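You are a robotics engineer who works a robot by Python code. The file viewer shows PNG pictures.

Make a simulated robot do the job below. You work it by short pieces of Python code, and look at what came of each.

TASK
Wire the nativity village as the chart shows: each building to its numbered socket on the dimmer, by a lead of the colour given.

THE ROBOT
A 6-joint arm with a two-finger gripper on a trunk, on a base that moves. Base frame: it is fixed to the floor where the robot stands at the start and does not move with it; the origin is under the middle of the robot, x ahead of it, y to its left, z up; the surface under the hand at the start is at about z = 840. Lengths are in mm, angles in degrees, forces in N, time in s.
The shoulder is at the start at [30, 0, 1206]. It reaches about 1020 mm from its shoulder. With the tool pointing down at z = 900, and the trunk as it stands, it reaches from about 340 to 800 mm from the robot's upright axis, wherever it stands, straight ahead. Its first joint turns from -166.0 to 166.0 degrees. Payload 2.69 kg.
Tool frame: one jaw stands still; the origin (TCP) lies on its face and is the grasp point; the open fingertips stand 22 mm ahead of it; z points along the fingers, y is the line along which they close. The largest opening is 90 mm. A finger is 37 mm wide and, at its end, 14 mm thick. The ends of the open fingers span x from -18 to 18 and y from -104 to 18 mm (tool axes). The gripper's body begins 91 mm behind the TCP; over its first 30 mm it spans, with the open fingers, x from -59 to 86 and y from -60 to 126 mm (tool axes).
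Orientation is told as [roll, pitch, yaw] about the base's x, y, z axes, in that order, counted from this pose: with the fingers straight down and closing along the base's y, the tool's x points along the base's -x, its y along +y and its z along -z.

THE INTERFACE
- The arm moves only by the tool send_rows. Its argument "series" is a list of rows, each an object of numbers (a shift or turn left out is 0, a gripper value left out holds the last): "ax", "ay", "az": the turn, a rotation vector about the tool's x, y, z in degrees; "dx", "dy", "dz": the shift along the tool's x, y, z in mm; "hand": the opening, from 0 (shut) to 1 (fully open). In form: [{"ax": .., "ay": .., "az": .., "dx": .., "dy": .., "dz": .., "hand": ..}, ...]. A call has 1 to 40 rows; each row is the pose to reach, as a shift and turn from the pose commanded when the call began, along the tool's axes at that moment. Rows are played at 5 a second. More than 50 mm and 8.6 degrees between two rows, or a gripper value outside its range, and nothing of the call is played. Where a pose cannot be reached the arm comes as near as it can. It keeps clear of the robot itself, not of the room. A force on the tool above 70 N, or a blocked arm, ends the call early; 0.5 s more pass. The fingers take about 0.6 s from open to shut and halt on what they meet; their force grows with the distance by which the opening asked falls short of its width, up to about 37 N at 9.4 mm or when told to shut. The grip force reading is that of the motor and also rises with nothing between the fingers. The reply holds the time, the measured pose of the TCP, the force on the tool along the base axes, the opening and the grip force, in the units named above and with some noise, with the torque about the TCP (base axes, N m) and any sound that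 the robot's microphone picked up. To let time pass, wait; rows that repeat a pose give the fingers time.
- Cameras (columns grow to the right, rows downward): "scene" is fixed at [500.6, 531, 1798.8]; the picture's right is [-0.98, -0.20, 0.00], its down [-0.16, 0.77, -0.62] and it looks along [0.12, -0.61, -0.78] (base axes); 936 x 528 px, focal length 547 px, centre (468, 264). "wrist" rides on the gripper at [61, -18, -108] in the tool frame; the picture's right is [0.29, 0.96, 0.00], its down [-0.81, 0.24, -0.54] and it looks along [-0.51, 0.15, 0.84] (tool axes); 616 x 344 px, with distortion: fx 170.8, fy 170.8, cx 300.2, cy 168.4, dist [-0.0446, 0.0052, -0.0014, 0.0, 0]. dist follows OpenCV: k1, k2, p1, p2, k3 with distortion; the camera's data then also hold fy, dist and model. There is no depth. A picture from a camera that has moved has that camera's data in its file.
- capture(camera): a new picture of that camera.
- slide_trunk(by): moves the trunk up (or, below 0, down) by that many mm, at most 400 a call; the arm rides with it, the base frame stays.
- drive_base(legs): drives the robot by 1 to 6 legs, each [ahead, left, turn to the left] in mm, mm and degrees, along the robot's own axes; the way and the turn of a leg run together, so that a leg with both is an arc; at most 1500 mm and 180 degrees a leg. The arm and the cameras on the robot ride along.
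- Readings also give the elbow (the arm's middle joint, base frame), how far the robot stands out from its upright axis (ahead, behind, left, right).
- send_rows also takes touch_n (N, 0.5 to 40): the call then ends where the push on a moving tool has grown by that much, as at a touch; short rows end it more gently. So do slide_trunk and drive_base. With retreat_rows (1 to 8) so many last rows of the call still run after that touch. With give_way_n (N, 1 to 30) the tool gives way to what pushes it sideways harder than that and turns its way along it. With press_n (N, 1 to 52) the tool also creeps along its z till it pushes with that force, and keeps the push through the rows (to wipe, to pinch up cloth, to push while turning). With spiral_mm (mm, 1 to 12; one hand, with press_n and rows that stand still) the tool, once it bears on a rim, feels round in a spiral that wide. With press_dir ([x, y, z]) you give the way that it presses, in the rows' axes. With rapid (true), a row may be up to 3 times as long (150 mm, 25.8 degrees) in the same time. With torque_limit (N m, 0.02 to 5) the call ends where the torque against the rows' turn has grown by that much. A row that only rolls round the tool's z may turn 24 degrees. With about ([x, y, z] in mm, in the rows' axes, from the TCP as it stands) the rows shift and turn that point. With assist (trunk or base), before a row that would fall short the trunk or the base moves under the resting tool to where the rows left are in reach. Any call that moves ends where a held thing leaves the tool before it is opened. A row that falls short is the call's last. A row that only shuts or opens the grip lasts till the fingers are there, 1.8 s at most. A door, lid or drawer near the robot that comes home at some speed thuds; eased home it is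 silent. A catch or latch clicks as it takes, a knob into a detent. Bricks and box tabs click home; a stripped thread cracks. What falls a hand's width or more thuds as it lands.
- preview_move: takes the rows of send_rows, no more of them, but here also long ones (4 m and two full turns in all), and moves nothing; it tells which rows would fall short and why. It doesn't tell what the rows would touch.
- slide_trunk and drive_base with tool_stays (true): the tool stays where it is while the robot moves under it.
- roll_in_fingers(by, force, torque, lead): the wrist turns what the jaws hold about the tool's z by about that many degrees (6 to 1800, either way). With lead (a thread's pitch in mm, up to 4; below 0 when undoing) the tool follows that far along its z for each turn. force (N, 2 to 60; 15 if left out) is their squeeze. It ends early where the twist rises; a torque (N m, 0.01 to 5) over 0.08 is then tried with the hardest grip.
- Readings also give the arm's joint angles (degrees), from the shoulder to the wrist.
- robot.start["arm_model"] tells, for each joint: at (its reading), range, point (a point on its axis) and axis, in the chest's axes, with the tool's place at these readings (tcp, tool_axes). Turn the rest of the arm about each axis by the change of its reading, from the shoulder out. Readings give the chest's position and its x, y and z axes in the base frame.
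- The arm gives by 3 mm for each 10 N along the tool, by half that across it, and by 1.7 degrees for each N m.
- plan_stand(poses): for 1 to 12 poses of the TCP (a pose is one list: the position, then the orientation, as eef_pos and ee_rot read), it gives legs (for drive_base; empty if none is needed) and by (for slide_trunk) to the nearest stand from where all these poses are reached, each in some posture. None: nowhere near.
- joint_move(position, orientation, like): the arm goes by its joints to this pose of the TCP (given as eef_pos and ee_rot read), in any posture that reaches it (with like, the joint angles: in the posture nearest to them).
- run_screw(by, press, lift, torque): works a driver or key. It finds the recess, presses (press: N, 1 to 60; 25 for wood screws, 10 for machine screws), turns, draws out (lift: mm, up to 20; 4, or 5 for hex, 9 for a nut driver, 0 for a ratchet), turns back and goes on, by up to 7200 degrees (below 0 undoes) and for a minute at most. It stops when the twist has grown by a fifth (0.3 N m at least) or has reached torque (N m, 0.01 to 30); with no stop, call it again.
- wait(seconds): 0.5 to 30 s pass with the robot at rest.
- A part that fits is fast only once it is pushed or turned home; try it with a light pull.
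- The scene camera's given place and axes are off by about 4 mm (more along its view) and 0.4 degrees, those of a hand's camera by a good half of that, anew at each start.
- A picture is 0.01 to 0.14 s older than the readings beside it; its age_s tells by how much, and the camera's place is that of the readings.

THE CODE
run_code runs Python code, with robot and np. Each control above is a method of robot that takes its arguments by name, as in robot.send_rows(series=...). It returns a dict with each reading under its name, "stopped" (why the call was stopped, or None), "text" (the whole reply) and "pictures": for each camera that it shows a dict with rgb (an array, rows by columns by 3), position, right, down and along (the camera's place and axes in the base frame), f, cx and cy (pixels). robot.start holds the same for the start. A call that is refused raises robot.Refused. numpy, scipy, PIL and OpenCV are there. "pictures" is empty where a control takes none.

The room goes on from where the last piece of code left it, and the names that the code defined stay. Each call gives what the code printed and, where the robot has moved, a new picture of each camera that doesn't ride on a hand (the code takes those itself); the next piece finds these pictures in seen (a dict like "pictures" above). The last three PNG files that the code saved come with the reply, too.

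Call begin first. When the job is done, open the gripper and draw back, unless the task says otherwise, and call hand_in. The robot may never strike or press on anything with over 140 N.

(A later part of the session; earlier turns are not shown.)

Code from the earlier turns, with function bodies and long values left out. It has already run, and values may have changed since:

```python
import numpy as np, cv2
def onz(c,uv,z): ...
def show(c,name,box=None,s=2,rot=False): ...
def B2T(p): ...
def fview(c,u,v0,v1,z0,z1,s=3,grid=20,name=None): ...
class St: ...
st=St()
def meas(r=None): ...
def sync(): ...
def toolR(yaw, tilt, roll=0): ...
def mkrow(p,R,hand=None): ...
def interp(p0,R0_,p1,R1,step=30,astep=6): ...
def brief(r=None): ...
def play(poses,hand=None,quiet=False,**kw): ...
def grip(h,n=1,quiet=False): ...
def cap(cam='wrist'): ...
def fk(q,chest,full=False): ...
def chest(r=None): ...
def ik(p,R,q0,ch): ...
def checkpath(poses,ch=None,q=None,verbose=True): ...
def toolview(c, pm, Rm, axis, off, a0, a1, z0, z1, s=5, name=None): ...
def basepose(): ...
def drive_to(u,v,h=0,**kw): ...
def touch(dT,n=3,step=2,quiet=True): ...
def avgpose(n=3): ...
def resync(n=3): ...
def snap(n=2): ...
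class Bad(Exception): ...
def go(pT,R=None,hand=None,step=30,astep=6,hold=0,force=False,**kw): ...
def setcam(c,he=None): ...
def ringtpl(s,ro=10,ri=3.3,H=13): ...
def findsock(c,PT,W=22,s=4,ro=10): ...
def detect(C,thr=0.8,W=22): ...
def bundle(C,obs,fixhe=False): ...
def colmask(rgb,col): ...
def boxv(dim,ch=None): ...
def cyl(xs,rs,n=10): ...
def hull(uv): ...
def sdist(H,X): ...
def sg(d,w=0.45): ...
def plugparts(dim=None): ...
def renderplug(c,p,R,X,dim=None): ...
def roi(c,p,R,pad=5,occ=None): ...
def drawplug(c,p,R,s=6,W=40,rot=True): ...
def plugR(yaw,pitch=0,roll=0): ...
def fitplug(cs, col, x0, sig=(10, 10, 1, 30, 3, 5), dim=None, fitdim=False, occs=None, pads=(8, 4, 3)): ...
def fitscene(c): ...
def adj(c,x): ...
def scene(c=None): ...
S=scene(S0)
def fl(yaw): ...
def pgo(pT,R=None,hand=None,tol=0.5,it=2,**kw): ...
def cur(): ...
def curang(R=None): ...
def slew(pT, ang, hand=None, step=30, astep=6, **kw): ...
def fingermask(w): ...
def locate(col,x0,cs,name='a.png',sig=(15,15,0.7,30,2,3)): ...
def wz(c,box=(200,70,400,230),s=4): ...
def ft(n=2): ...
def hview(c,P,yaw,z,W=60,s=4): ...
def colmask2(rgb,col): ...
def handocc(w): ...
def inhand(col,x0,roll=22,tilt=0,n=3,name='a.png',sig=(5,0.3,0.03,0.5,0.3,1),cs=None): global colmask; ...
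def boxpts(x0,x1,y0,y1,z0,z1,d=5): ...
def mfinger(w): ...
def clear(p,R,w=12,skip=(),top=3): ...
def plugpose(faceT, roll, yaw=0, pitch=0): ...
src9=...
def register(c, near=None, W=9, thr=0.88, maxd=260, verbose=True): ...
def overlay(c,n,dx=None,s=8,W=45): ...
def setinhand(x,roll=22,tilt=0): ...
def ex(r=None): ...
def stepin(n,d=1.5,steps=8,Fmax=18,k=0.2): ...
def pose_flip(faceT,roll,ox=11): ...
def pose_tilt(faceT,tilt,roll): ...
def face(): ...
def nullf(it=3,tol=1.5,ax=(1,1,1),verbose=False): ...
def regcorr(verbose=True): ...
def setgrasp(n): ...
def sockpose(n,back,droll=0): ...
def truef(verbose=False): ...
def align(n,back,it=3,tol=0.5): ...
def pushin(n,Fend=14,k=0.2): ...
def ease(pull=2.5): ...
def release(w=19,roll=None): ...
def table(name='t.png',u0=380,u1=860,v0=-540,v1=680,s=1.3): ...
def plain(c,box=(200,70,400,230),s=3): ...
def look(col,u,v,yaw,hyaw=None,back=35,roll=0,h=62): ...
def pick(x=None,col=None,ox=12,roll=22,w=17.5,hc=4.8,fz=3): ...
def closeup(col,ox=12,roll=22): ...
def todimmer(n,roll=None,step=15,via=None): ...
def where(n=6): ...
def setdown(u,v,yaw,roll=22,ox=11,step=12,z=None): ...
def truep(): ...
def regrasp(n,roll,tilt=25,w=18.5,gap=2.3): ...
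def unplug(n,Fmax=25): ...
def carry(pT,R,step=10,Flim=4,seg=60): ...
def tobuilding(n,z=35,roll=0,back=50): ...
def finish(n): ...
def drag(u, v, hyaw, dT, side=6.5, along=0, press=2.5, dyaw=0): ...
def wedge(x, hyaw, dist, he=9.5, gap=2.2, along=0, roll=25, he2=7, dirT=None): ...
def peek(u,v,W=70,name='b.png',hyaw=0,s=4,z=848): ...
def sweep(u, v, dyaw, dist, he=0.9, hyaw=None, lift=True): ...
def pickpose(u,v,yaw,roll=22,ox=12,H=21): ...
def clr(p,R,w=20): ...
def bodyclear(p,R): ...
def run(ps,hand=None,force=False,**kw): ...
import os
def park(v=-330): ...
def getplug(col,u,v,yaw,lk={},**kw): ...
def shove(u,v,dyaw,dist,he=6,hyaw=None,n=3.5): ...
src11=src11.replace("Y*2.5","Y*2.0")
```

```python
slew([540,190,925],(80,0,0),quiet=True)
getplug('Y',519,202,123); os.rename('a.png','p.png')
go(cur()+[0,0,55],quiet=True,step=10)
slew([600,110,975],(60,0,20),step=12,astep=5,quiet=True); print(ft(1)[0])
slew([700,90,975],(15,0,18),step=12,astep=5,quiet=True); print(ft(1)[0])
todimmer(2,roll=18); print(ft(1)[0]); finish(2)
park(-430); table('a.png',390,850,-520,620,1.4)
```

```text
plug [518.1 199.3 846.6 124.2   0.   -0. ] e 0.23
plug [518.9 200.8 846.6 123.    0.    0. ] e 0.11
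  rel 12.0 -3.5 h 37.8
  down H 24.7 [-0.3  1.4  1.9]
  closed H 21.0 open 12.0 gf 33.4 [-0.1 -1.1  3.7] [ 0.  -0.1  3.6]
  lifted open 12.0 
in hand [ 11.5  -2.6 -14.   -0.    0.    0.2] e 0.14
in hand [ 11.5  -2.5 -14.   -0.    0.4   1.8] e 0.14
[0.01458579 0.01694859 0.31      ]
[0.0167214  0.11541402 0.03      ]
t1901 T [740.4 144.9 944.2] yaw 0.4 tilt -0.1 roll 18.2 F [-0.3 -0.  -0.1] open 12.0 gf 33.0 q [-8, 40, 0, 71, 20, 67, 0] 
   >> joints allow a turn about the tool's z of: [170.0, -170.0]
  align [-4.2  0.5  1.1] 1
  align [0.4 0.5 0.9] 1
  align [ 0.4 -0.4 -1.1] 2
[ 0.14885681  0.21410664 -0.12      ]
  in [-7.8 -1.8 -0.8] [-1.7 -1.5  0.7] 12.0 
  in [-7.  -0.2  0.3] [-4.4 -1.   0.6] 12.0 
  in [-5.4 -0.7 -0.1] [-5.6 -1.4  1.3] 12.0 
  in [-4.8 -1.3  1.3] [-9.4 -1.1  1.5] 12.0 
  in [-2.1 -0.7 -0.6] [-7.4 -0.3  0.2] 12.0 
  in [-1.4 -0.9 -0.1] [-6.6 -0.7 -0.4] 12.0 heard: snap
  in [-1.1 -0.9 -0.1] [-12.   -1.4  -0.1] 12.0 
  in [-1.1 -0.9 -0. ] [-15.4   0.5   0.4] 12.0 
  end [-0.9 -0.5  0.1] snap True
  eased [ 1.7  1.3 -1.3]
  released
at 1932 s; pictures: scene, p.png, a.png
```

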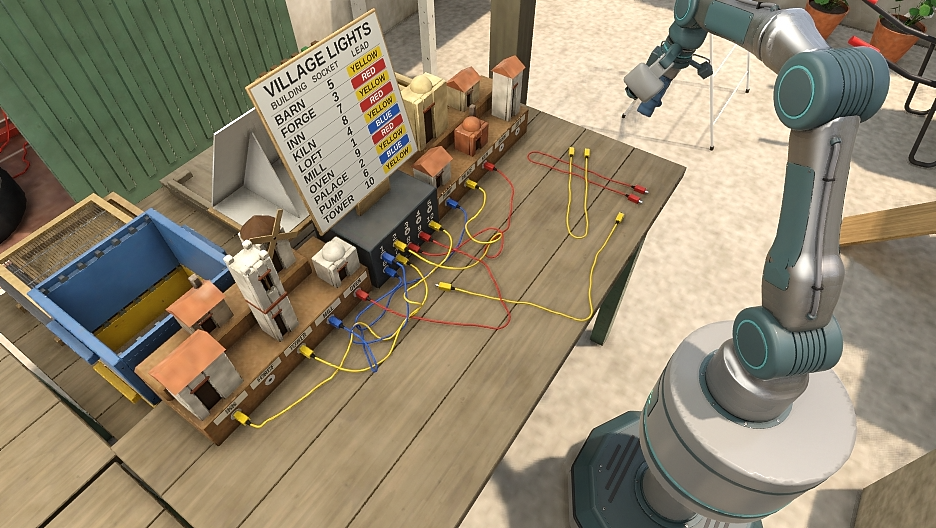

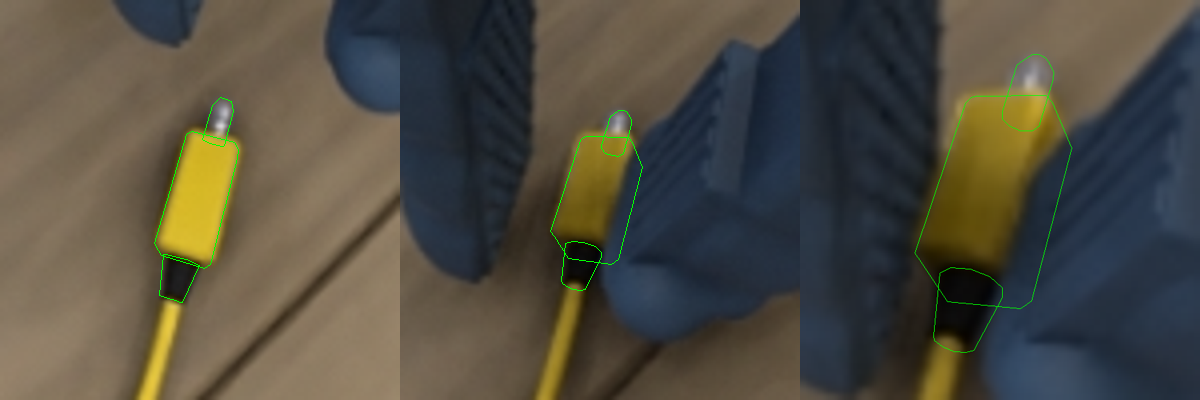

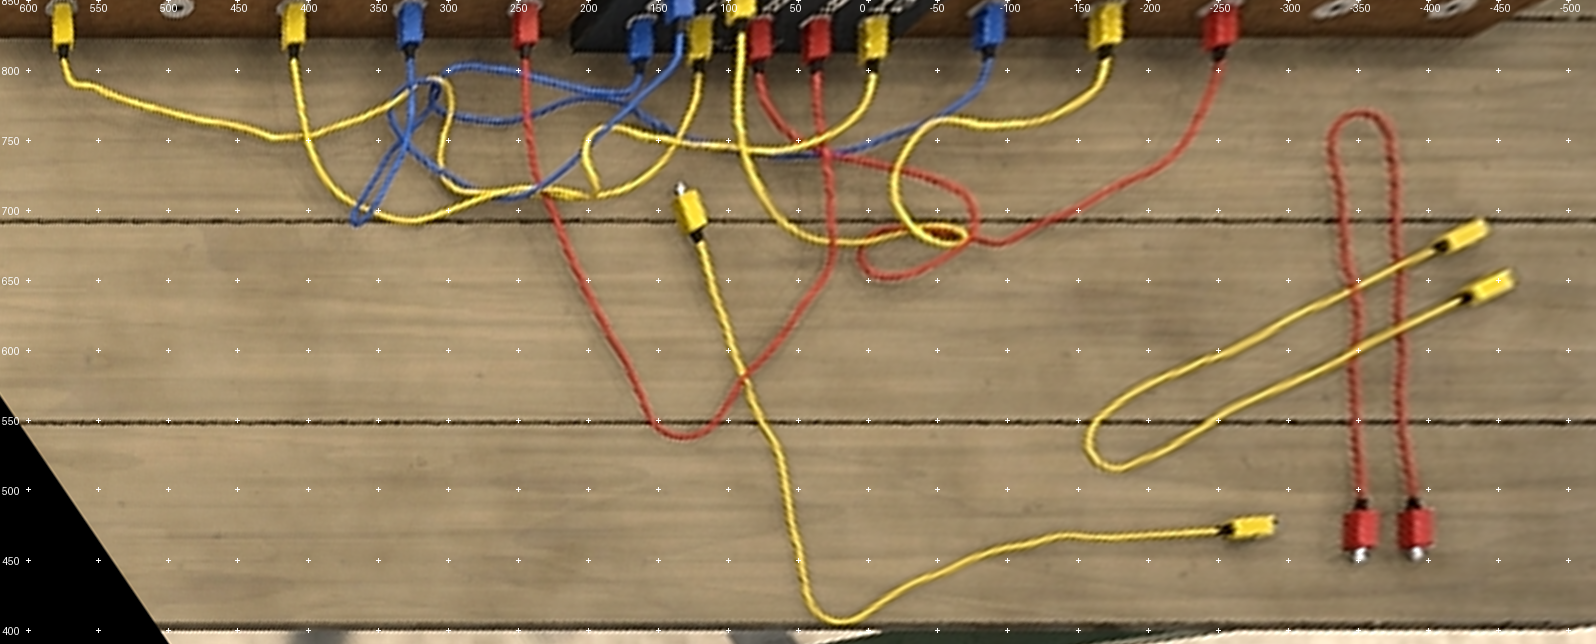

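```python
slew([560,-30,1000],(0,0,0),quiet=True); drive_to(60,-200,0); resync(1)
c=peek(630,-380,W=70,s=4,z=844); show(c,'a.png',rot=True,s=1.6)
```

```text
t1938 T [ 560.7 -205.4 1001.3] yaw 0.0 tilt -0.1 roll 0.1 F [ 0.9  0.8 -0.1] open 18.7 gf 0.0 q [1, 12, 0, 106, 0, 62, -1] 
base [  59.4 -194.8] -0.19 [-20.2, -202.5, -22.9] chest z 988.9
at 1942 s; pictures: scene, b.png, a.png
```

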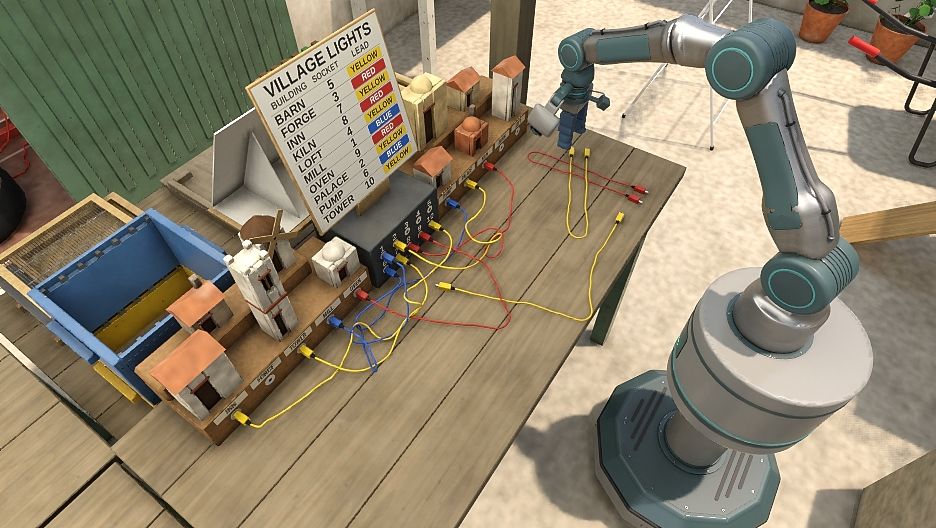

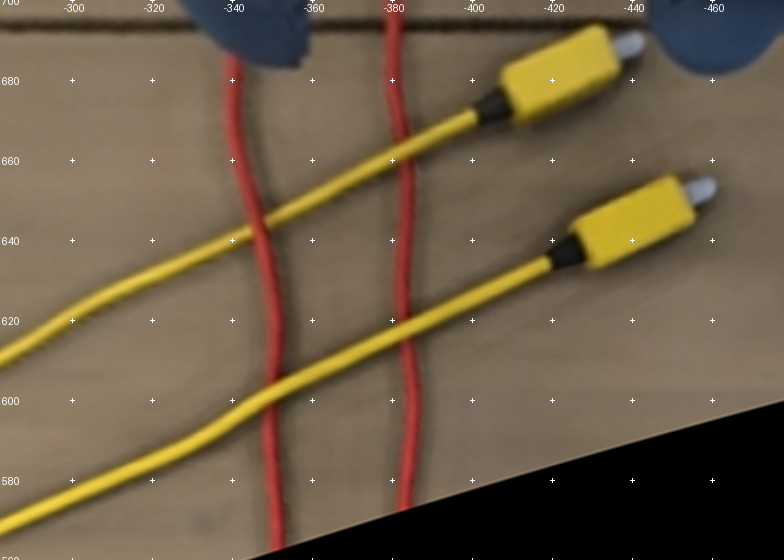

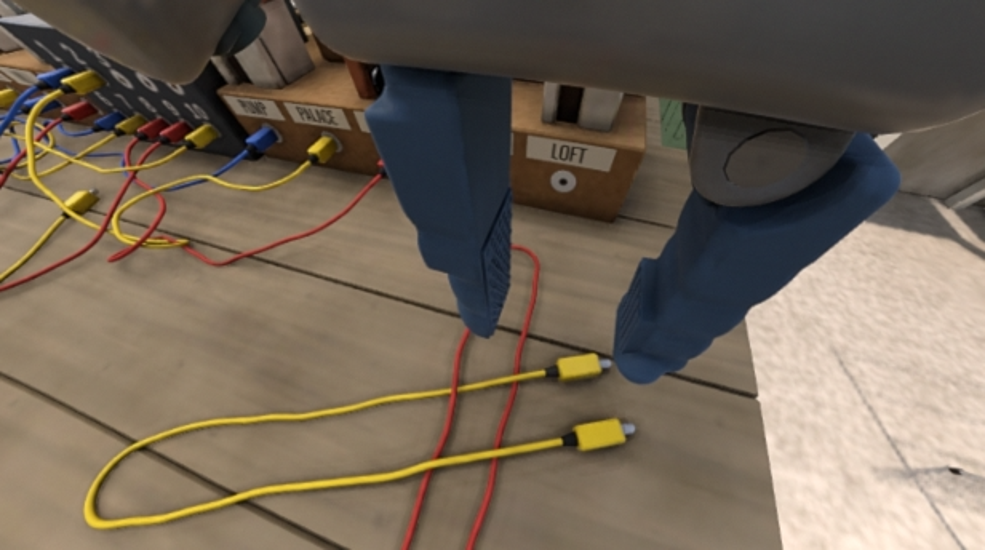

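```python
getplug('Y',645,-440,-65); os.rename('a.png','p.png')
go(cur()+[0,0,60],quiet=True,step=10)
slew([690,-300,970],(-30,0,20),step=15,astep=5,quiet=True); print(ft(1)[0])
slew([700,-80,970],(0,0,18),step=15,astep=5,quiet=True); print(ft(1)[0])
todimmer(5,roll=18); print(ft(1)[0]); finish(5)
regrasp(5,-4); unplug(5); tobuilding('BARN',z=20); finish('BARN')
go(np.r_[700,cur()[1],960],quiet=True); slew([520,-560,1050],(0,10,0),quiet=True); table('b.png',390,850,-520,200,1.5)
```

```text
plug [ 643.  -437.8  846.6  -66.9    0.    -0. ] e 0.25
plug [ 643.9 -437.4  846.6  -67.4    0.    -0. ] e 0.09
  rel 12.6 -4.2 h 39.4
  down H 24.2 [-0.6  1.1  1.9]
  closed H 20.2 open 12.0 gf 36.8 [ 0.6 -0.7  2.7] [0.8 1.5 3.7]
  lifted open 12.0 
in hand [ 12.4  -3.  -14.   -0.   -0.   -0. ] e 0.23
in hand [ 12.9  -2.6 -14.7  -0.   -0.1  -0.4] e 0.24
[ 0.09996489  0.02017474 -0.03      ]
[-0.39599729 -0.08992299 -0.12      ]
t1969 T [741.9  26.3 942.1] yaw -0.2 tilt 0.3 roll 17.7 F [-0.5 -0.4  0.6] open 12.0 gf 37.1 q [-13, 42, 0, 69, 19, 66, 6] 
   >> joints allow a turn about the tool's z of: [160.0, -170.0]
  align [-3.3  1.4 -0.9] 1
  align [0.8 0.2 0.2] 1
[-0.03476052  0.0830163   0.01      ]
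  in [-9.2 -1.2 -0.4] [-2.8  0.1 -0.5] 11.8 
  in [-8.  -1.6 -2.5] [-4.8 -0.8 -1.1] 11.8 
  in [-5.8 -0.3 -0.8] [-6.7 -1.3 -0.7] 11.8 
  in [-5.4 -2.3  0.7] [-10.8  -0.5   1.1] 11.8 
  in [-3.5 -2.3 -0.5] [-7.9  0.5  1.2] 11.8 heard: snap
  in [-2.1 -2.  -1.6] [-10.   -0.8  -0.5] 11.8 
  in [-2.1 -1.9 -1.7] [-15.   -1.    0.3] 11.8 
  end [-0.7 -1.1 -0.5] snap True
  eased [ 1.4  0.9 -1.5]
  released 
regrasp [-0.3 -0.7 -0.4] open 11.5 33.0 F [ 1.5 -0.7 -0.2] pl [-14.3  -5.4   8.4] 1
  out ['-0.4/8.2', '-5.3/3.1', '-8.9/-0.1heard: pop', '-11.2/0.1'] 11.5
  carry ['0.3', '0.3', '0.3', '0.4', '0.4', '0.4']
  (no sockets seen)
  align [-2.6  0.2 -0.2] 0
  (no sockets seen)
  align [ 0.3 -0.1 -0.7] 0
  (no sockets seen)
  align [-1.3  0.8  0.4] 0
  (no sockets seen)
  in [-6.8 -0.6 -0.5] [-2.7 -0.2 -1.6] 11.5 
  in [-5.  -0.7 -0.1] [-5.1 -0.1  0.2] 11.5 
  in [-3.9 -1.8  0.1] [-7.3  0.3 -0.9] 11.5 
  in [-3.  -1.4  0.4] [-9.6  1.7 -0.4] 11.5 
  in [-0.6 -1.4 -0.5] [-7.2 -0.3 -1.2] 11.5 heard: snap
  in [-0.2 -1.8 -0.2] [-11.6  -1.    0.2] 11.5 
  in [-0.2 -1.8 -0.3] [-14.1  -0.7   0.5] 11.5 
  (no sockets seen)
  end [-0.1 -1.7 -0.3] snap True
  eased [0.5 0.3 0.7]
  released
at 2054 s; pictures: scene, p.png, a.png, b.png
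```

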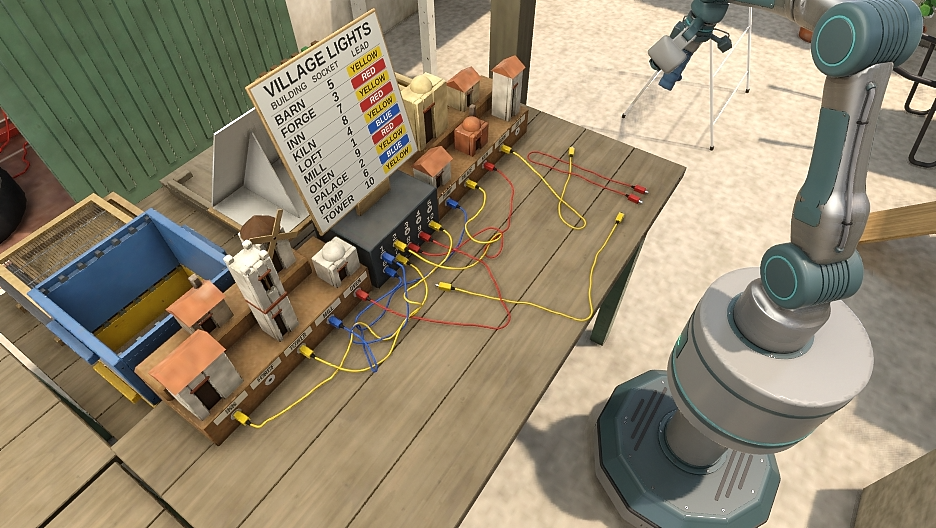

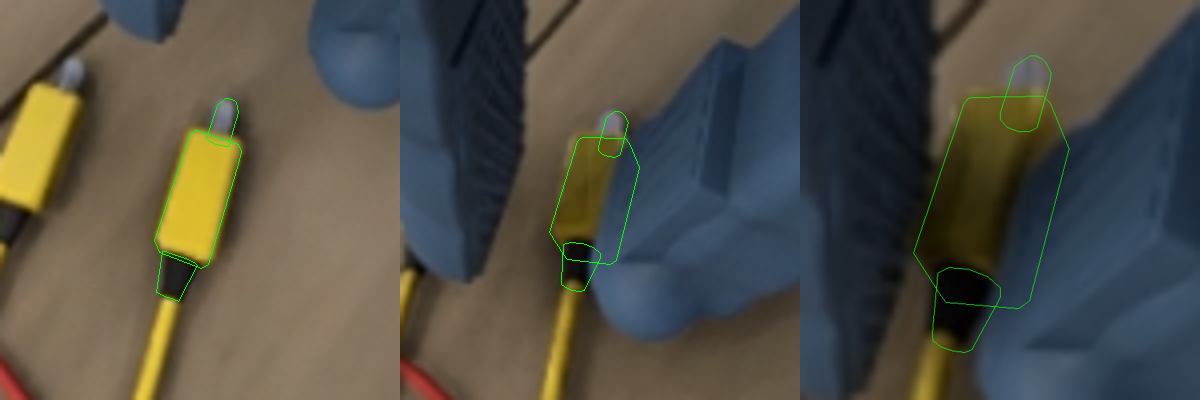

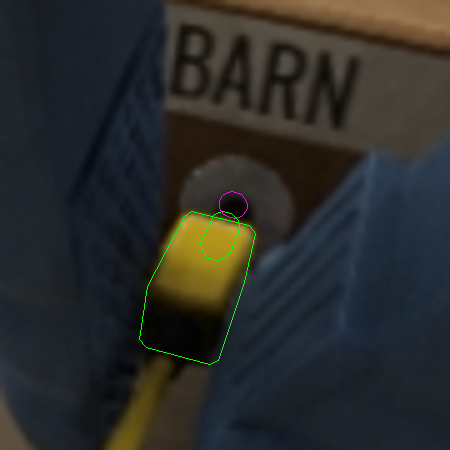

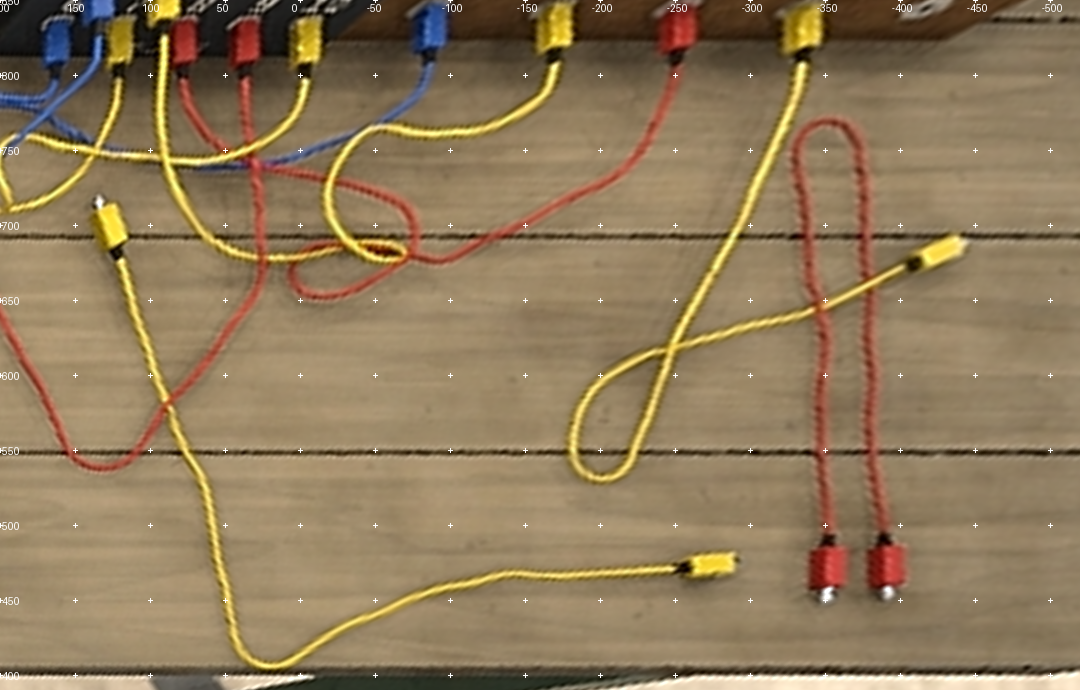

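```python
for uv in [(835,247),(842,217),(905,237),(712,149),(623,117),(748,92),(597,343),(910,165)]:
    print(uv,np.round(B2T(onz(S,np.array(uv,float),0))),np.round(B2T(onz(S,np.array(uv,float),100))))
```

```text
(835, 247) [ -180. -1478.     0.] [ -155. -1358.   100.]
(842, 217) [ -168. -1685.     0.] [ -144. -1553.   100.]
(905, 237) [ -421. -1711.     0.] [ -382. -1578.   100.]
(712, 149) [  474. -1821.     0.] [  462. -1682.   100.]
(623, 117) [  956. -1814.     0.] [  917. -1675.   100.]
(748, 92) [  471. -2421.     0.] [  459. -2248.   100.]
(597, 343) [ 458. -469.    0.] [ 447. -405.  100.]
(910, 165) [ -370. -2248.     0.] [ -335. -2085.   100.]
at 2054 s; pictures: none, as the robot has not moved
```

```python
slew([560,-200,1000],(0,0,0),quiet=True); drive_to(60,-330,0); resync(1)
slew([520,-340,940],(90,0,0),quiet=True)
getplug('R',470,-352,180,lk=dict(hyaw=158)); os.rename('a.png','p.png')
go(cur()+[10,0,70],quiet=True,step=10)
slew([530,-200,960],(140,0,22),step=15,astep=5,quiet=True); print(ft(1)[0])
slew([560,-70,920],(115,0,22),step=15,astep=5,quiet=True); print(ft(1)[0])
setdown(545,-20,112)
go(cur()+[0,0,60],quiet=True); slew([540,-300,1000],(60,0,0),quiet=True); slew([520,-600,1050],(0,10,0),quiet=True); table('b.png',390,850,-520,200,1.5)
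```

```text
t2060 T [ 561.6 -335.9  997.9] yaw -0.3 tilt 0.3 roll 0.0 F [-0.1  0.1 -0.6] open 18.8 gf 0.0 q [0, 12, 0, 107, 0, 61, 0] 
base [  60.5 -331.6] -0.18 [-74.8, -331.2, -22.9] chest z 988.2
plug [ 470.3 -349.6  846.6  178.1    0.     0. ] e 0.11
plug [ 472.1 -349.6  846.6  174.6    0.     0. ] e 0.12
  rel 10.8 -3.3 h 37.0
  down H 24.8 [0.1 0.2 1.1]
  closed H 21.1 open 12.2 gf 33.7 [ 1.  -1.4  2.6] [0.2 0.2 3.4]
  lifted open 12.2 
in hand [ 10.7  -2.5 -14.   -0.   -0.   -0.1] e 0.16
in hand [ 10.6  -2.6 -13.8  -0.   -1.   -1.5] e 0.15
[-0.11155173  0.00749736 -0.05      ]
[ 0.05084578 -0.04375736  0.39      ]
  set down H 20.0 True
at 2104 s; pictures: scene, p.png, b.png
```

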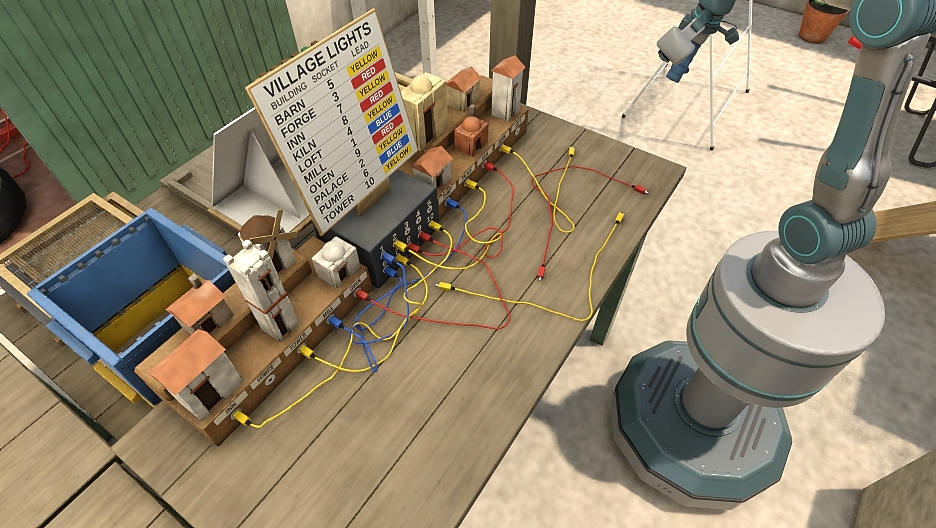

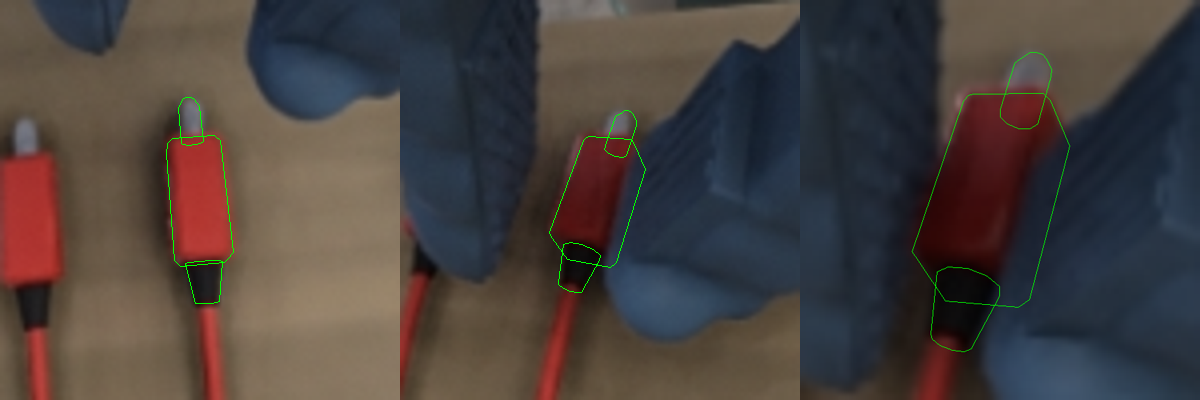

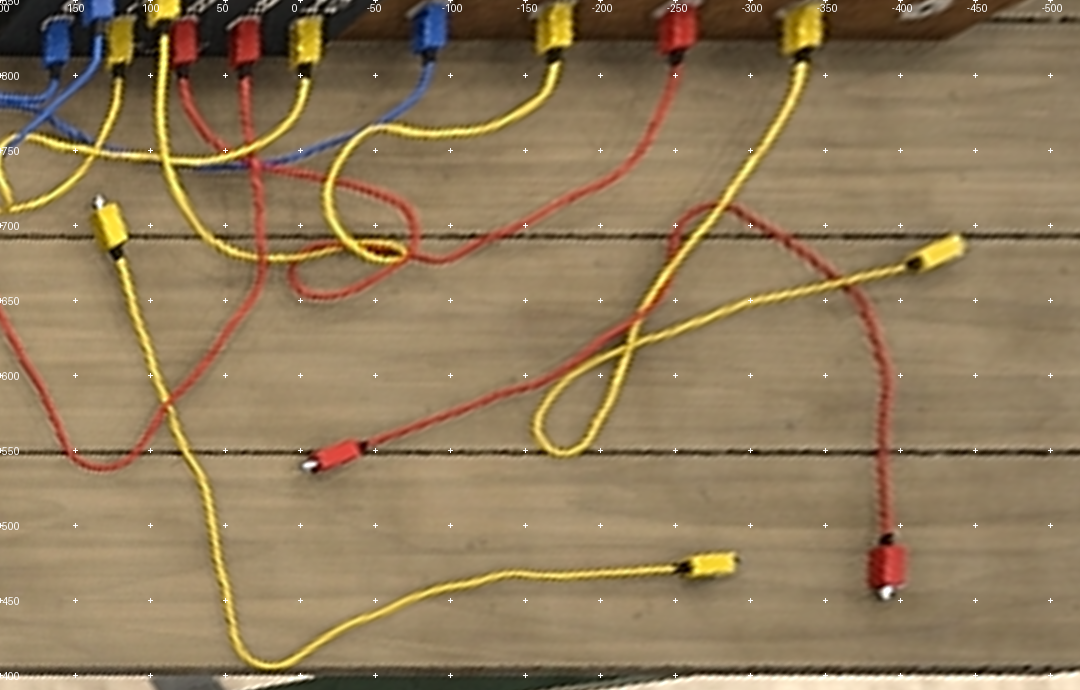

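```python
slew([620,-400,960],(-30,0,0),quiet=True)
getplug('Y',682,-422,-66,lk=dict(back=25,hyaw=-55,h=68)); os.rename('a.png','p.png')
go(cur()+[-10,0,30],quiet=True,step=10)
slew([590,-370,905],(-105,0,22),step=12,astep=5,quiet=True)
setdown(545,-338,-118)
go(cur()+[0,0,60],quiet=True); slew([520,-600,1050],(0,10,0),quiet=True); table('b.png',390,850,-520,200,1.5)
```

```text
Traceback (most recent call last):
  File "code96", line 2, in <module>
    getplug('Y',682,-422,-66,lk=dict(back=25,hyaw=-55,h=68)); os.rename('a.png','p.png')
    ~~~~~~~^^^^^^^^^^^^^^^^^^^^^^^^^^^^^^^^^^^^^^^^^^^^^^^^^
  File "code68", line 3, in getplug
    x=look(col,u,v,yaw,**lk)
  File "code63", line 19, in run
    if b[0]<0 and b[0]<bodyclear(st.p,st.R)[0]: raise Bad('would touch %s'%(b,))
                                                ^^^^^^^^^^^^^^^^^^^^^^^^^^^^^^^^
Bad: would touch (-6.8, 'side', 'loft')
at 2108 s; pictures: scene
```

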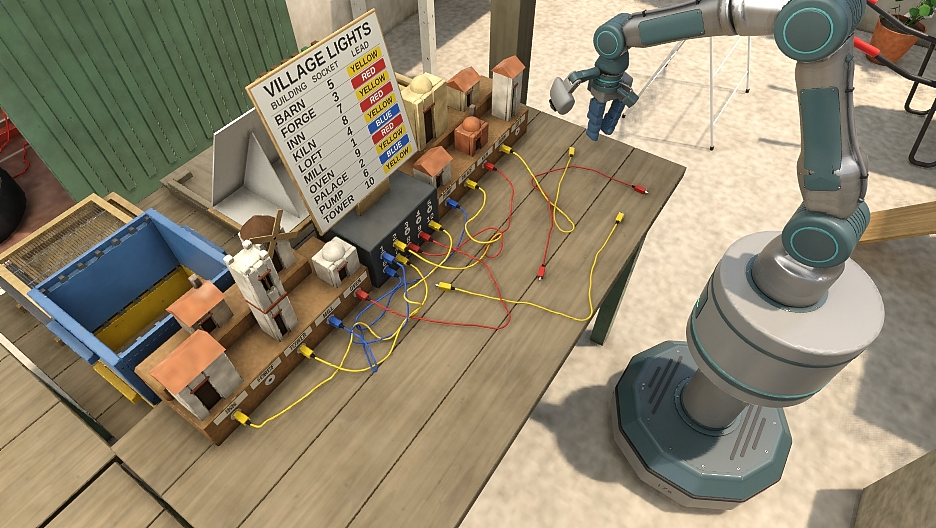

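```python
getplug('Y',682,-422,-66,lk=dict(back=20,hyaw=-60,h=64,roll=20)); os.rename('a.png','p.png')
go(cur()+[-10,0,30],quiet=True,step=10)
slew([590,-370,905],(-105,0,22),step=12,astep=5,quiet=True)
setdown(545,-338,-118)
go(cur()+[0,0,60],quiet=True); slew([520,-600,1050],(0,10,0),quiet=True); table('b.png',390,850,-520,200,1.5)
```

```text
plug [ 680.7 -421.1  846.6  -65.5    0.    -0. ] e 0.19
plug [ 679.  -420.   846.6  -68.7   -0.    -0. ] e 0.19
  rel 11.4 -5.4 h 39.6
plug [ 678.6 -419.6  846.6  -66.6   -0.     0. ] e 0.14
  rel 12.0 -3.4 h 38.4
  down H 24.9 [0.6 0.2 1. ]
  closed H 20.4 open 12.1 gf 34.2 [0.2 1.2 6. ] [-0.8 -0.1  5.7]
  lifted open 12.1 
in hand [ 13.4  -3.2 -14.   -0.   -0.    0. ] e 0.29
in hand [ 14.   -2.8 -14.8  -0.   -2.2  -0.9] e 0.29
  set down H 21.1 True
at 2143 s; pictures: scene, p.png, b.png
```

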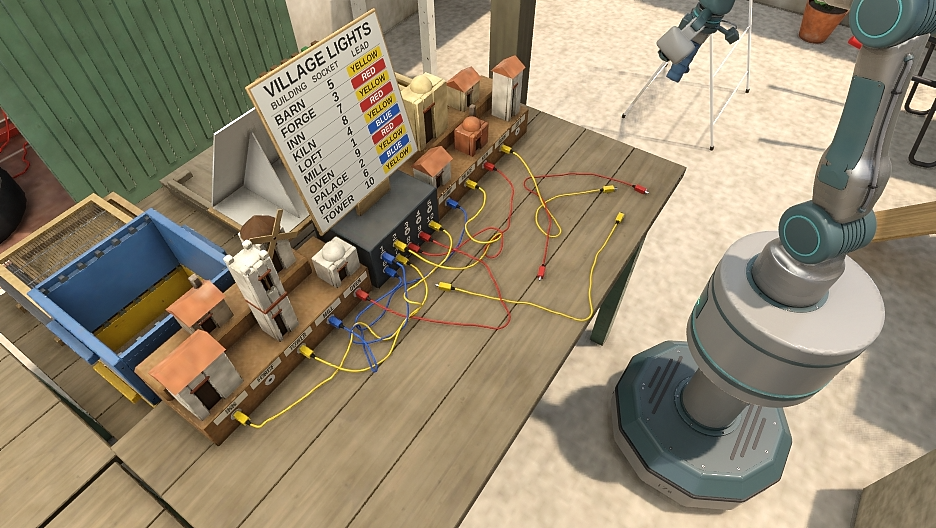

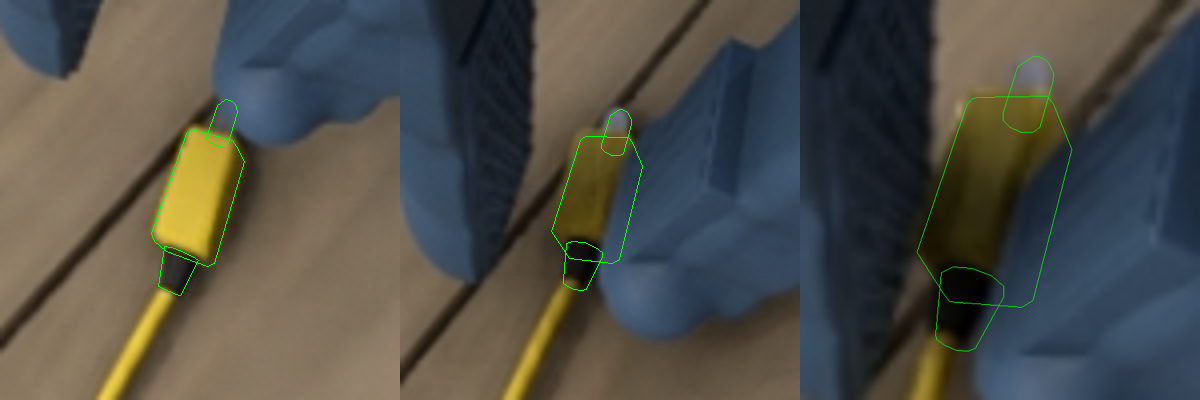

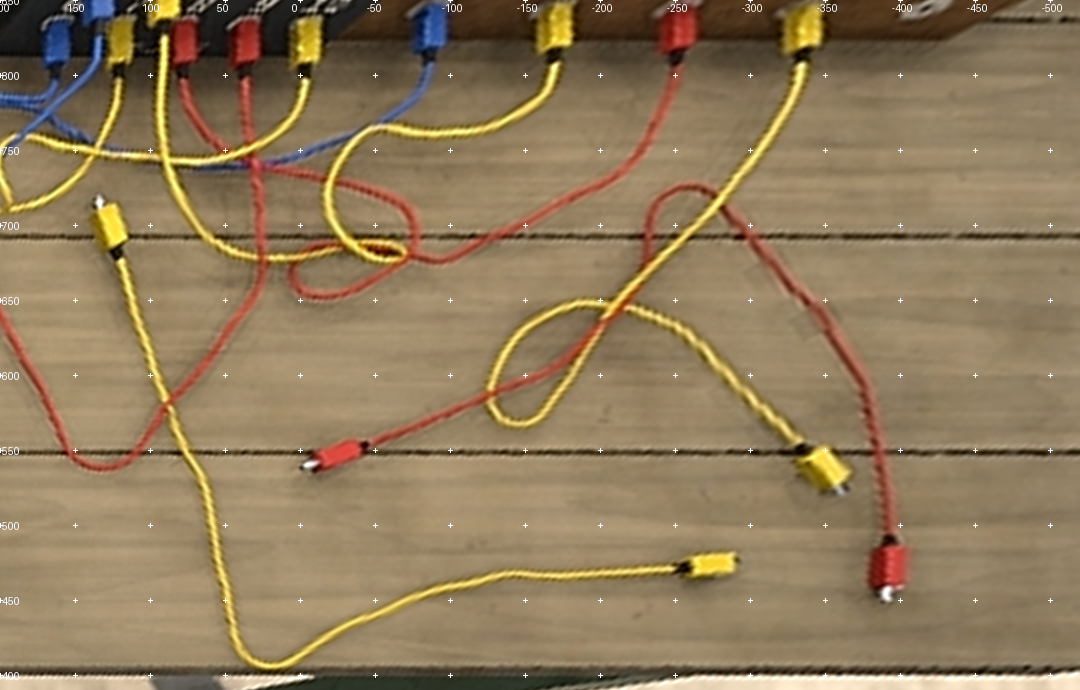

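```python
slew([520,-400,950],(90,0,0),quiet=True)
drive_to(60,-400,0); resync(1)
getplug('R',470,-390,178,lk=dict(hyaw=156)); os.rename('a.png','p.png')
go(cur()+[0,0,60],quiet=True,step=10)
carry([480,-400,1150],st.R,step=15,seg=90)
slew([520,-380,1160],(0,0,18),step=12,astep=5,quiet=True); print(ft(1)[0])
table('b.png',390,850,-520,200,1.2)
```

```text
t2149 T [ 522.  -469.2  950.3] yaw 89.6 tilt 0.1 roll -0.1 F [ 1.1  0.  -0.7] open 19.4 gf 0.2 q [9, 10, 0, 116, 0, 53, -99] 
base [  63.  -400.8] -0.17 [-100.7, -388.8, -22.8] chest z 989.6
plug [ 470.5 -391.   846.6  176.5    0.     0. ] e 0.12
plug [ 471.2 -390.4  846.6  175.6    0.     0. ] e 0.10
  rel 11.0 -4.3 h 37.9
  down H 23.9 [-0.3 -0.2  0.9]
  closed H 21.8 open 11.5 gf 34.5 [-0.3  0.3  2.9] [-0.2 -0.5  3.2]
  lifted open 11.5 
in hand [ 10.3  -2.7 -14.   -0.   -0.   -0.1] e 0.14
in hand [ 10.6  -2.4 -14.5   0.   -0.6  -1. ] e 0.14
  carry ['0.3', '0.3', '0.2']
!! stopped/short None 16.0 67.5
t2177 T [ 498.5 -388.9 1155.9] yaw 96.8 tilt -0.3 roll 20.4 F [-0.2 -0.4 -0.2] open 11.5 gf 34.2 q [-3, 10, 0, 86, -2, 104, -94] 
   >> out of reach, approached as far as the arm can: row 17 (row 17: the arm would meet the robot's body; short by 1.0 mm and 4.0 degrees) | joints allow a turn about the tool's z of: [260.0, -70.0]
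Traceback (most recent call last):
  File "code98", line 6, in <module>
    slew([520,-380,1160],(0,0,18),step=12,astep=5,quiet=True); print(ft(1)[0])
    ~~~~^^^^^^^^^^^^^^^^^^^^^^^^^^^^^^^^^^^^^^^^^^^^^^^^^^^^^
  File "code63", line 21, in run
    if not st.ok: raise Bad('move stopped')
                  ^^^^^^^^^^^^^^^^^^^^^^^^^
Bad: move stopped
at 2177 s; pictures: scene, p.png
```

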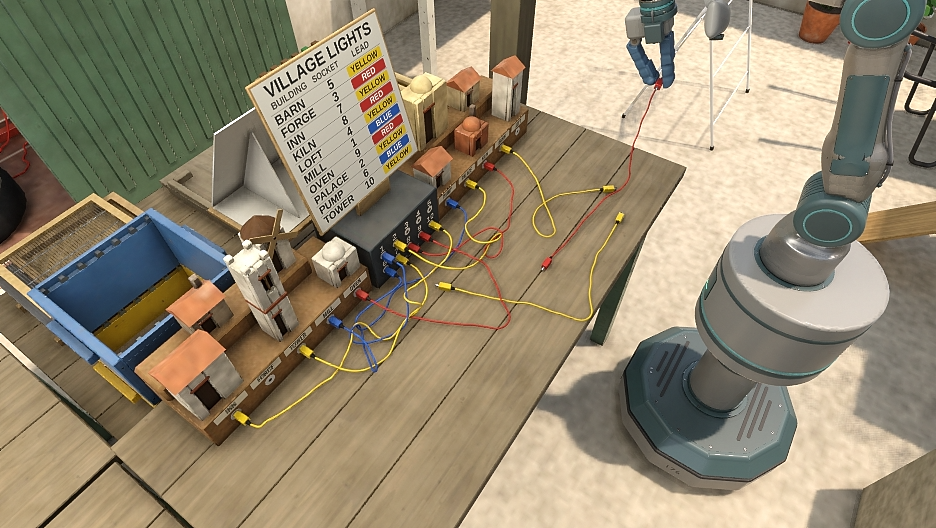

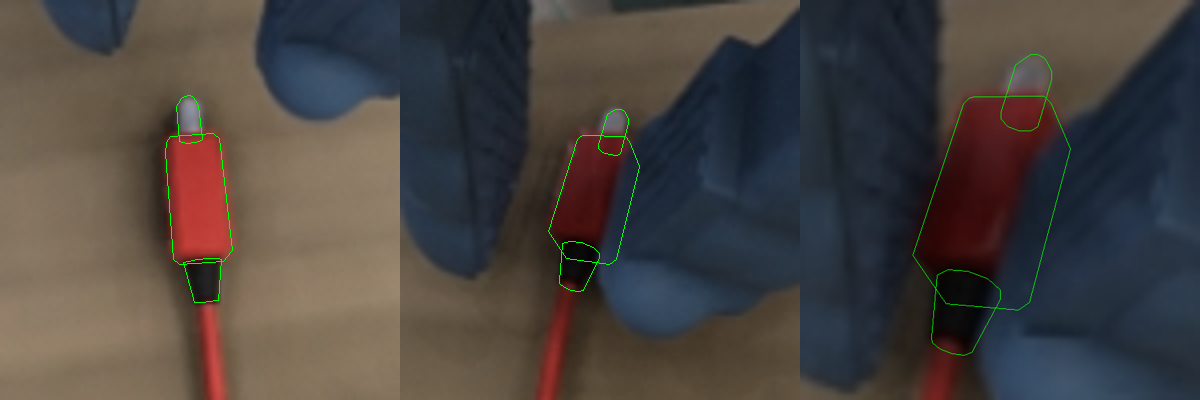

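```python
resync(1); st.yaw=97
slew([500,-370,1080],(97,0,0),step=12,astep=4)
slew([510,-340,1080],(0,10,5),step=12,astep=5)
drive_to(60,-130,0); resync(1); print(ft(1)[0],st.r['opening'])
table('b.png',390,850,-520,300,1.2)
```

```text
t2180 T [ 500.4 -369.9 1079. ] yaw 96.7 tilt -0.0 roll -0.3 F [ 0.2 -0.6 -0.3] open 11.5 gf 34.1 q [-4, 0, 0, 108, 0, 72, -93] 
   >> joints allow a turn about the tool's z of: [260.0, -80.0]
t2185 T [ 511.7 -339.6 1079.9] yaw 0.0 tilt 10.2 roll 5.1 F [ 0.6 -0.3 -0.2] open 11.5 gf 34.2 q [-6, -4, 0, 113, 4, 60, 4] 
   >> joints allow a turn about the tool's z of: [160.0, -170.0]
t2187 T [ 510.2  -70.6 1079.2] yaw 0.2 tilt 10.3 roll 4.9 F [-0.2 -0.1  0. ] open 11.5 gf 34.0 q [-6, -4, 0, 113, 4, 60, 4] 
base [  60.2 -130.5] -0.1 [4.0, -142.3, -22.7] chest z 988.6
[ 0.0746556  -0.02294648 -0.05      ] 11.5
at 2188 s; pictures: scene, b.png
```

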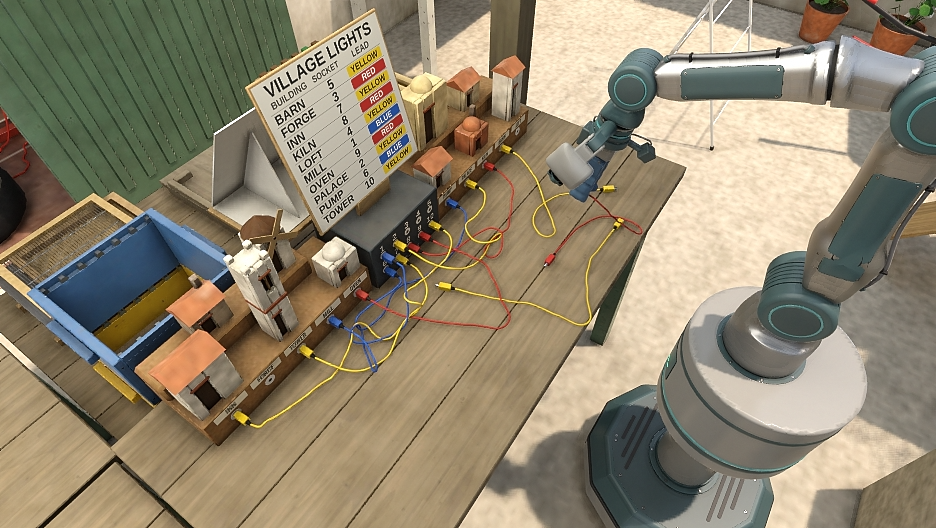

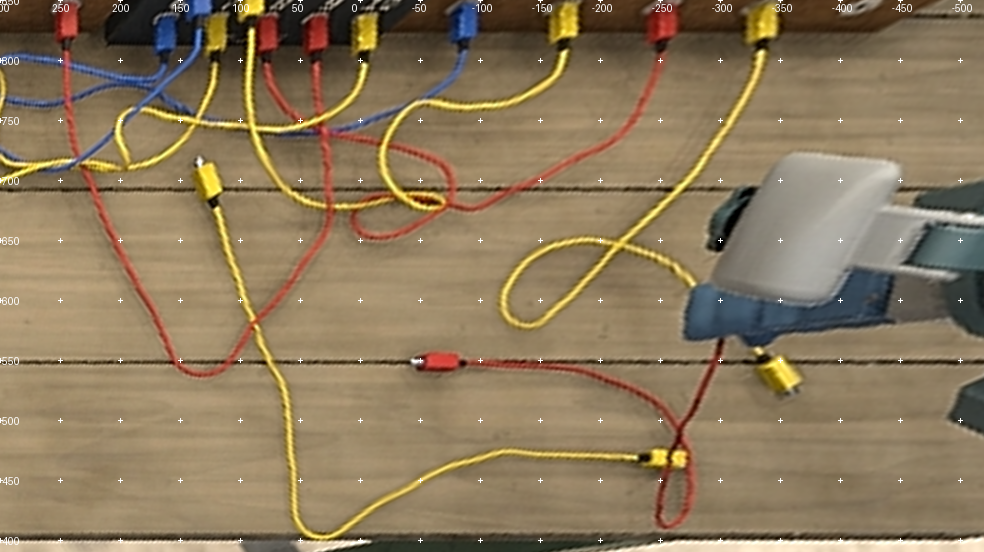

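```python
slew([600,-20,1060],(0,5,10),step=12,quiet=True)
drive_to(60,80,0); resync(1); print(ft(1)[0],st.r['opening'])
x2=inhand('R',st.xh,sig=(5,1,1,0.05,20,20),name=None); setinhand([11.5,-2.7,-14.5,0,0,0])
slew([690,110,980],(0,0,18),step=12,astep=5,quiet=True)
todimmer(3,roll=18); print(ft(1)[0]); finish(3)
show(setcam(snap(1)),'b.png',rot=True,s=1.6)
```

```text
t2192 T [ 599.4  187.8 1059.6] yaw 0.1 tilt 5.2 roll 10.0 F [-0.1 -0.2  0.1] open 11.5 gf 33.4 q [-8, 12, 0, 96, 10, 65, 5] 
base [59.5 77.4] 0.01 [82.9, 49.5, -22.5] chest z 989.7
[-0.24945784 -0.31043645 -0.13      ] 11.5
in hand [ 11.1  -1.9 -14.5  -0.   -0.6   2.5] e 0.21
t2198 T [740.  106.2 943. ] yaw -0.0 tilt 0.2 roll 18.2 F [ 0.5 -1.1  0.5] open 11.5 gf 34.2 q [4, 39, 0, 73, 19, 70, -11] 
   >> joints allow a turn about the tool's z of: [180.0, -160.0]
  align [-5.3  0.4 -0.8] 1
  (no sockets seen)
  align [ 2.  -1.6  0.7] 0
  (no sockets seen)
  align [0.5 1.4 1.4] 0
[-0.23723486 -0.26195347 -0.31      ]
  in [-8.4 -0.4 -1. ] [-2.9 -0.1  1.2] 11.5 
  in [-8.1 -0.4 -0.8] [-6.3 -0.9  2.1] 11.5 
  in [-5.3 -0.6  0.3] [-7.5 -0.6  1.7] 11.5 
  in [-3.7 -0.8 -0.3] [-9.2 -1.6  1.7] 11.5 
  in [-3.2 -1.  -1.8] [-7.9 -0.3  1.4] 11.5 
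  in [ 0.8  0.3 -0. ] [-9.1 -0.   0.5] 11.5 heard: snap
  in [ 1.   0.3 -0.1] [-11.6  -0.3   0.6] 11.5 
  in [ 1.1  0.3 -0. ] [-16.1  -0.1   1. ] 11.5 
  (no sockets seen)
  end [ 1.1  0.3 -0. ] snap True
  eased [-1.4  1.5 -3. ]
  released
at 2226 s; pictures: scene, a.png, b.png
```

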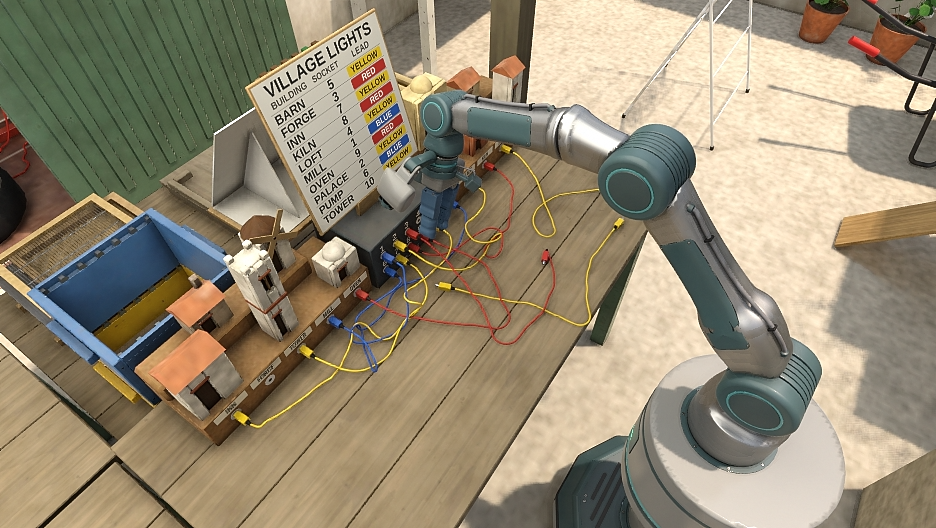

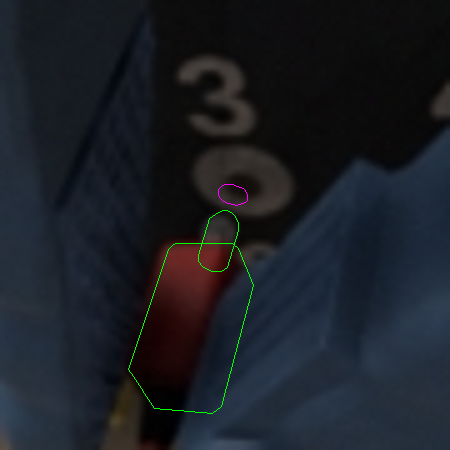

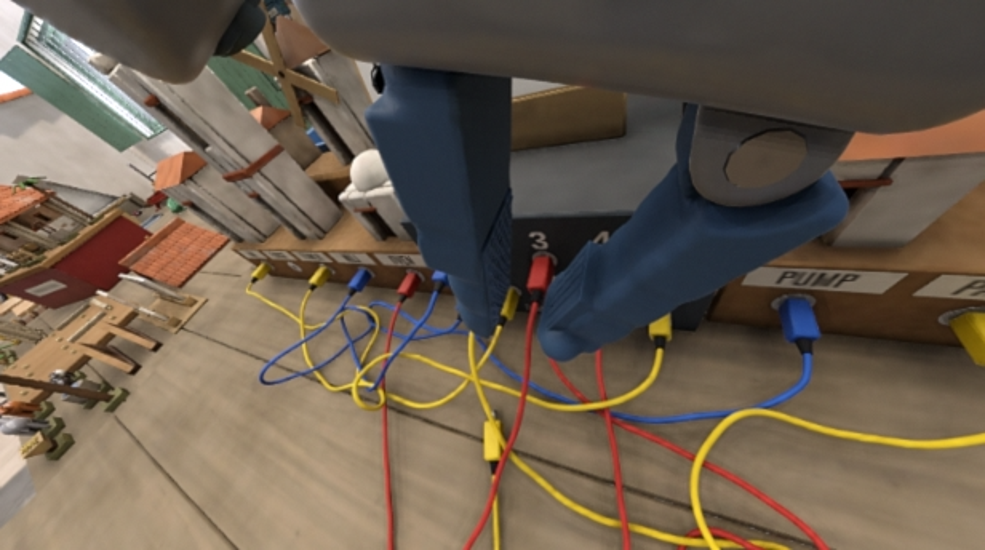

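```python
FILLED={6,7,8,9,10,1,2,'PUMP','INN','KILN','OVEN','MILL','TOWER','PALACE','BARN'}
exec(src9[:src9.index('def overlay')].replace("thr=0.88","thr=0.78").replace("d=cp-P\n","d=cp-P\n        if n in FILLED: continue\n").replace("W=9","W=6"))
go(np.r_[690,cur()[1],990],quiet=True); drive_to(60,230,0); resync(1)
FILLED.add(3); regrasp(3,-4); unplug(3); FILLED.discard(3)
go(cur()+[-30,0,40],quiet=True,step=10)
tobuilding('FORGE',z=45); finish('FORGE'); FILLED.add('FORGE')
park(-250); table('b.png',390,850,-400,620,1.4)
```

```text
t2229 T [689.1 250.1 989.4] yaw 0.2 tilt 0.2 roll 18.0 F [ 0.7 -0.2  0.6] open 19.3 gf 0.0 q [5, 30, 0, 82, 19, 71, -12] 
base [ 61.8 231.1] -0.02 [142.2, 192.0, -22.2] chest z 988.4
regrasp [ 0.1 -0.3 -0.4] open 11.5 31.6 F [ 3.1  1.7 -0.2] pl [-14.   -5.9   8.2] 1
  out ['0.0/1.6', '-0.8/7.9', '-8.1/-1.3heard: pop', '-8.4/0.2', '-12.3/-0.4'] 11.5
  carry ['0.4', '0.8', '0.6', '0.6', '0.3', '0.3', '0.3']
  (no sockets seen)
  align [-3.2  1.7  1. ] 0
  (no sockets seen)
  align [-0.9 -0.8 -0.5] 0
  (no sockets seen)
  align [0.7 0.7 0. ] 0
  (no sockets seen)
  in [-8.   0.5  0.4] [-2.5  1.6  0.8] 11.5 
  in [-7.2 -0.  -0.3] [-3.8  2.6  1.8] 11.5 
  in [-5.1 -0.2 -0.4] [-5.7  1.5  1.3] 11.5 
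  in [-3.9  0.1 -0.1] [-9.  -0.4  0.8] 11.5 
  in [-0.8 -0.2 -1.3] [-8.2  0.   1.1] 11.5 
  in [0.3 0.2 0.2] [-8.4 -0.5  0.6] 11.5 heard: snap
  in [0.4 0.2 0.2] [-12.7   0.    0.8] 11.5 
  in [0.5 0.2 0.3] [-19.6   0.1  -0.6] 11.5 
  (no sockets seen)
  end [0.5 0.2 0.3] snap True
  eased [-1.  -1.3 -0.6]
  released
at 2304 s; pictures: scene, a.png, b.png
```

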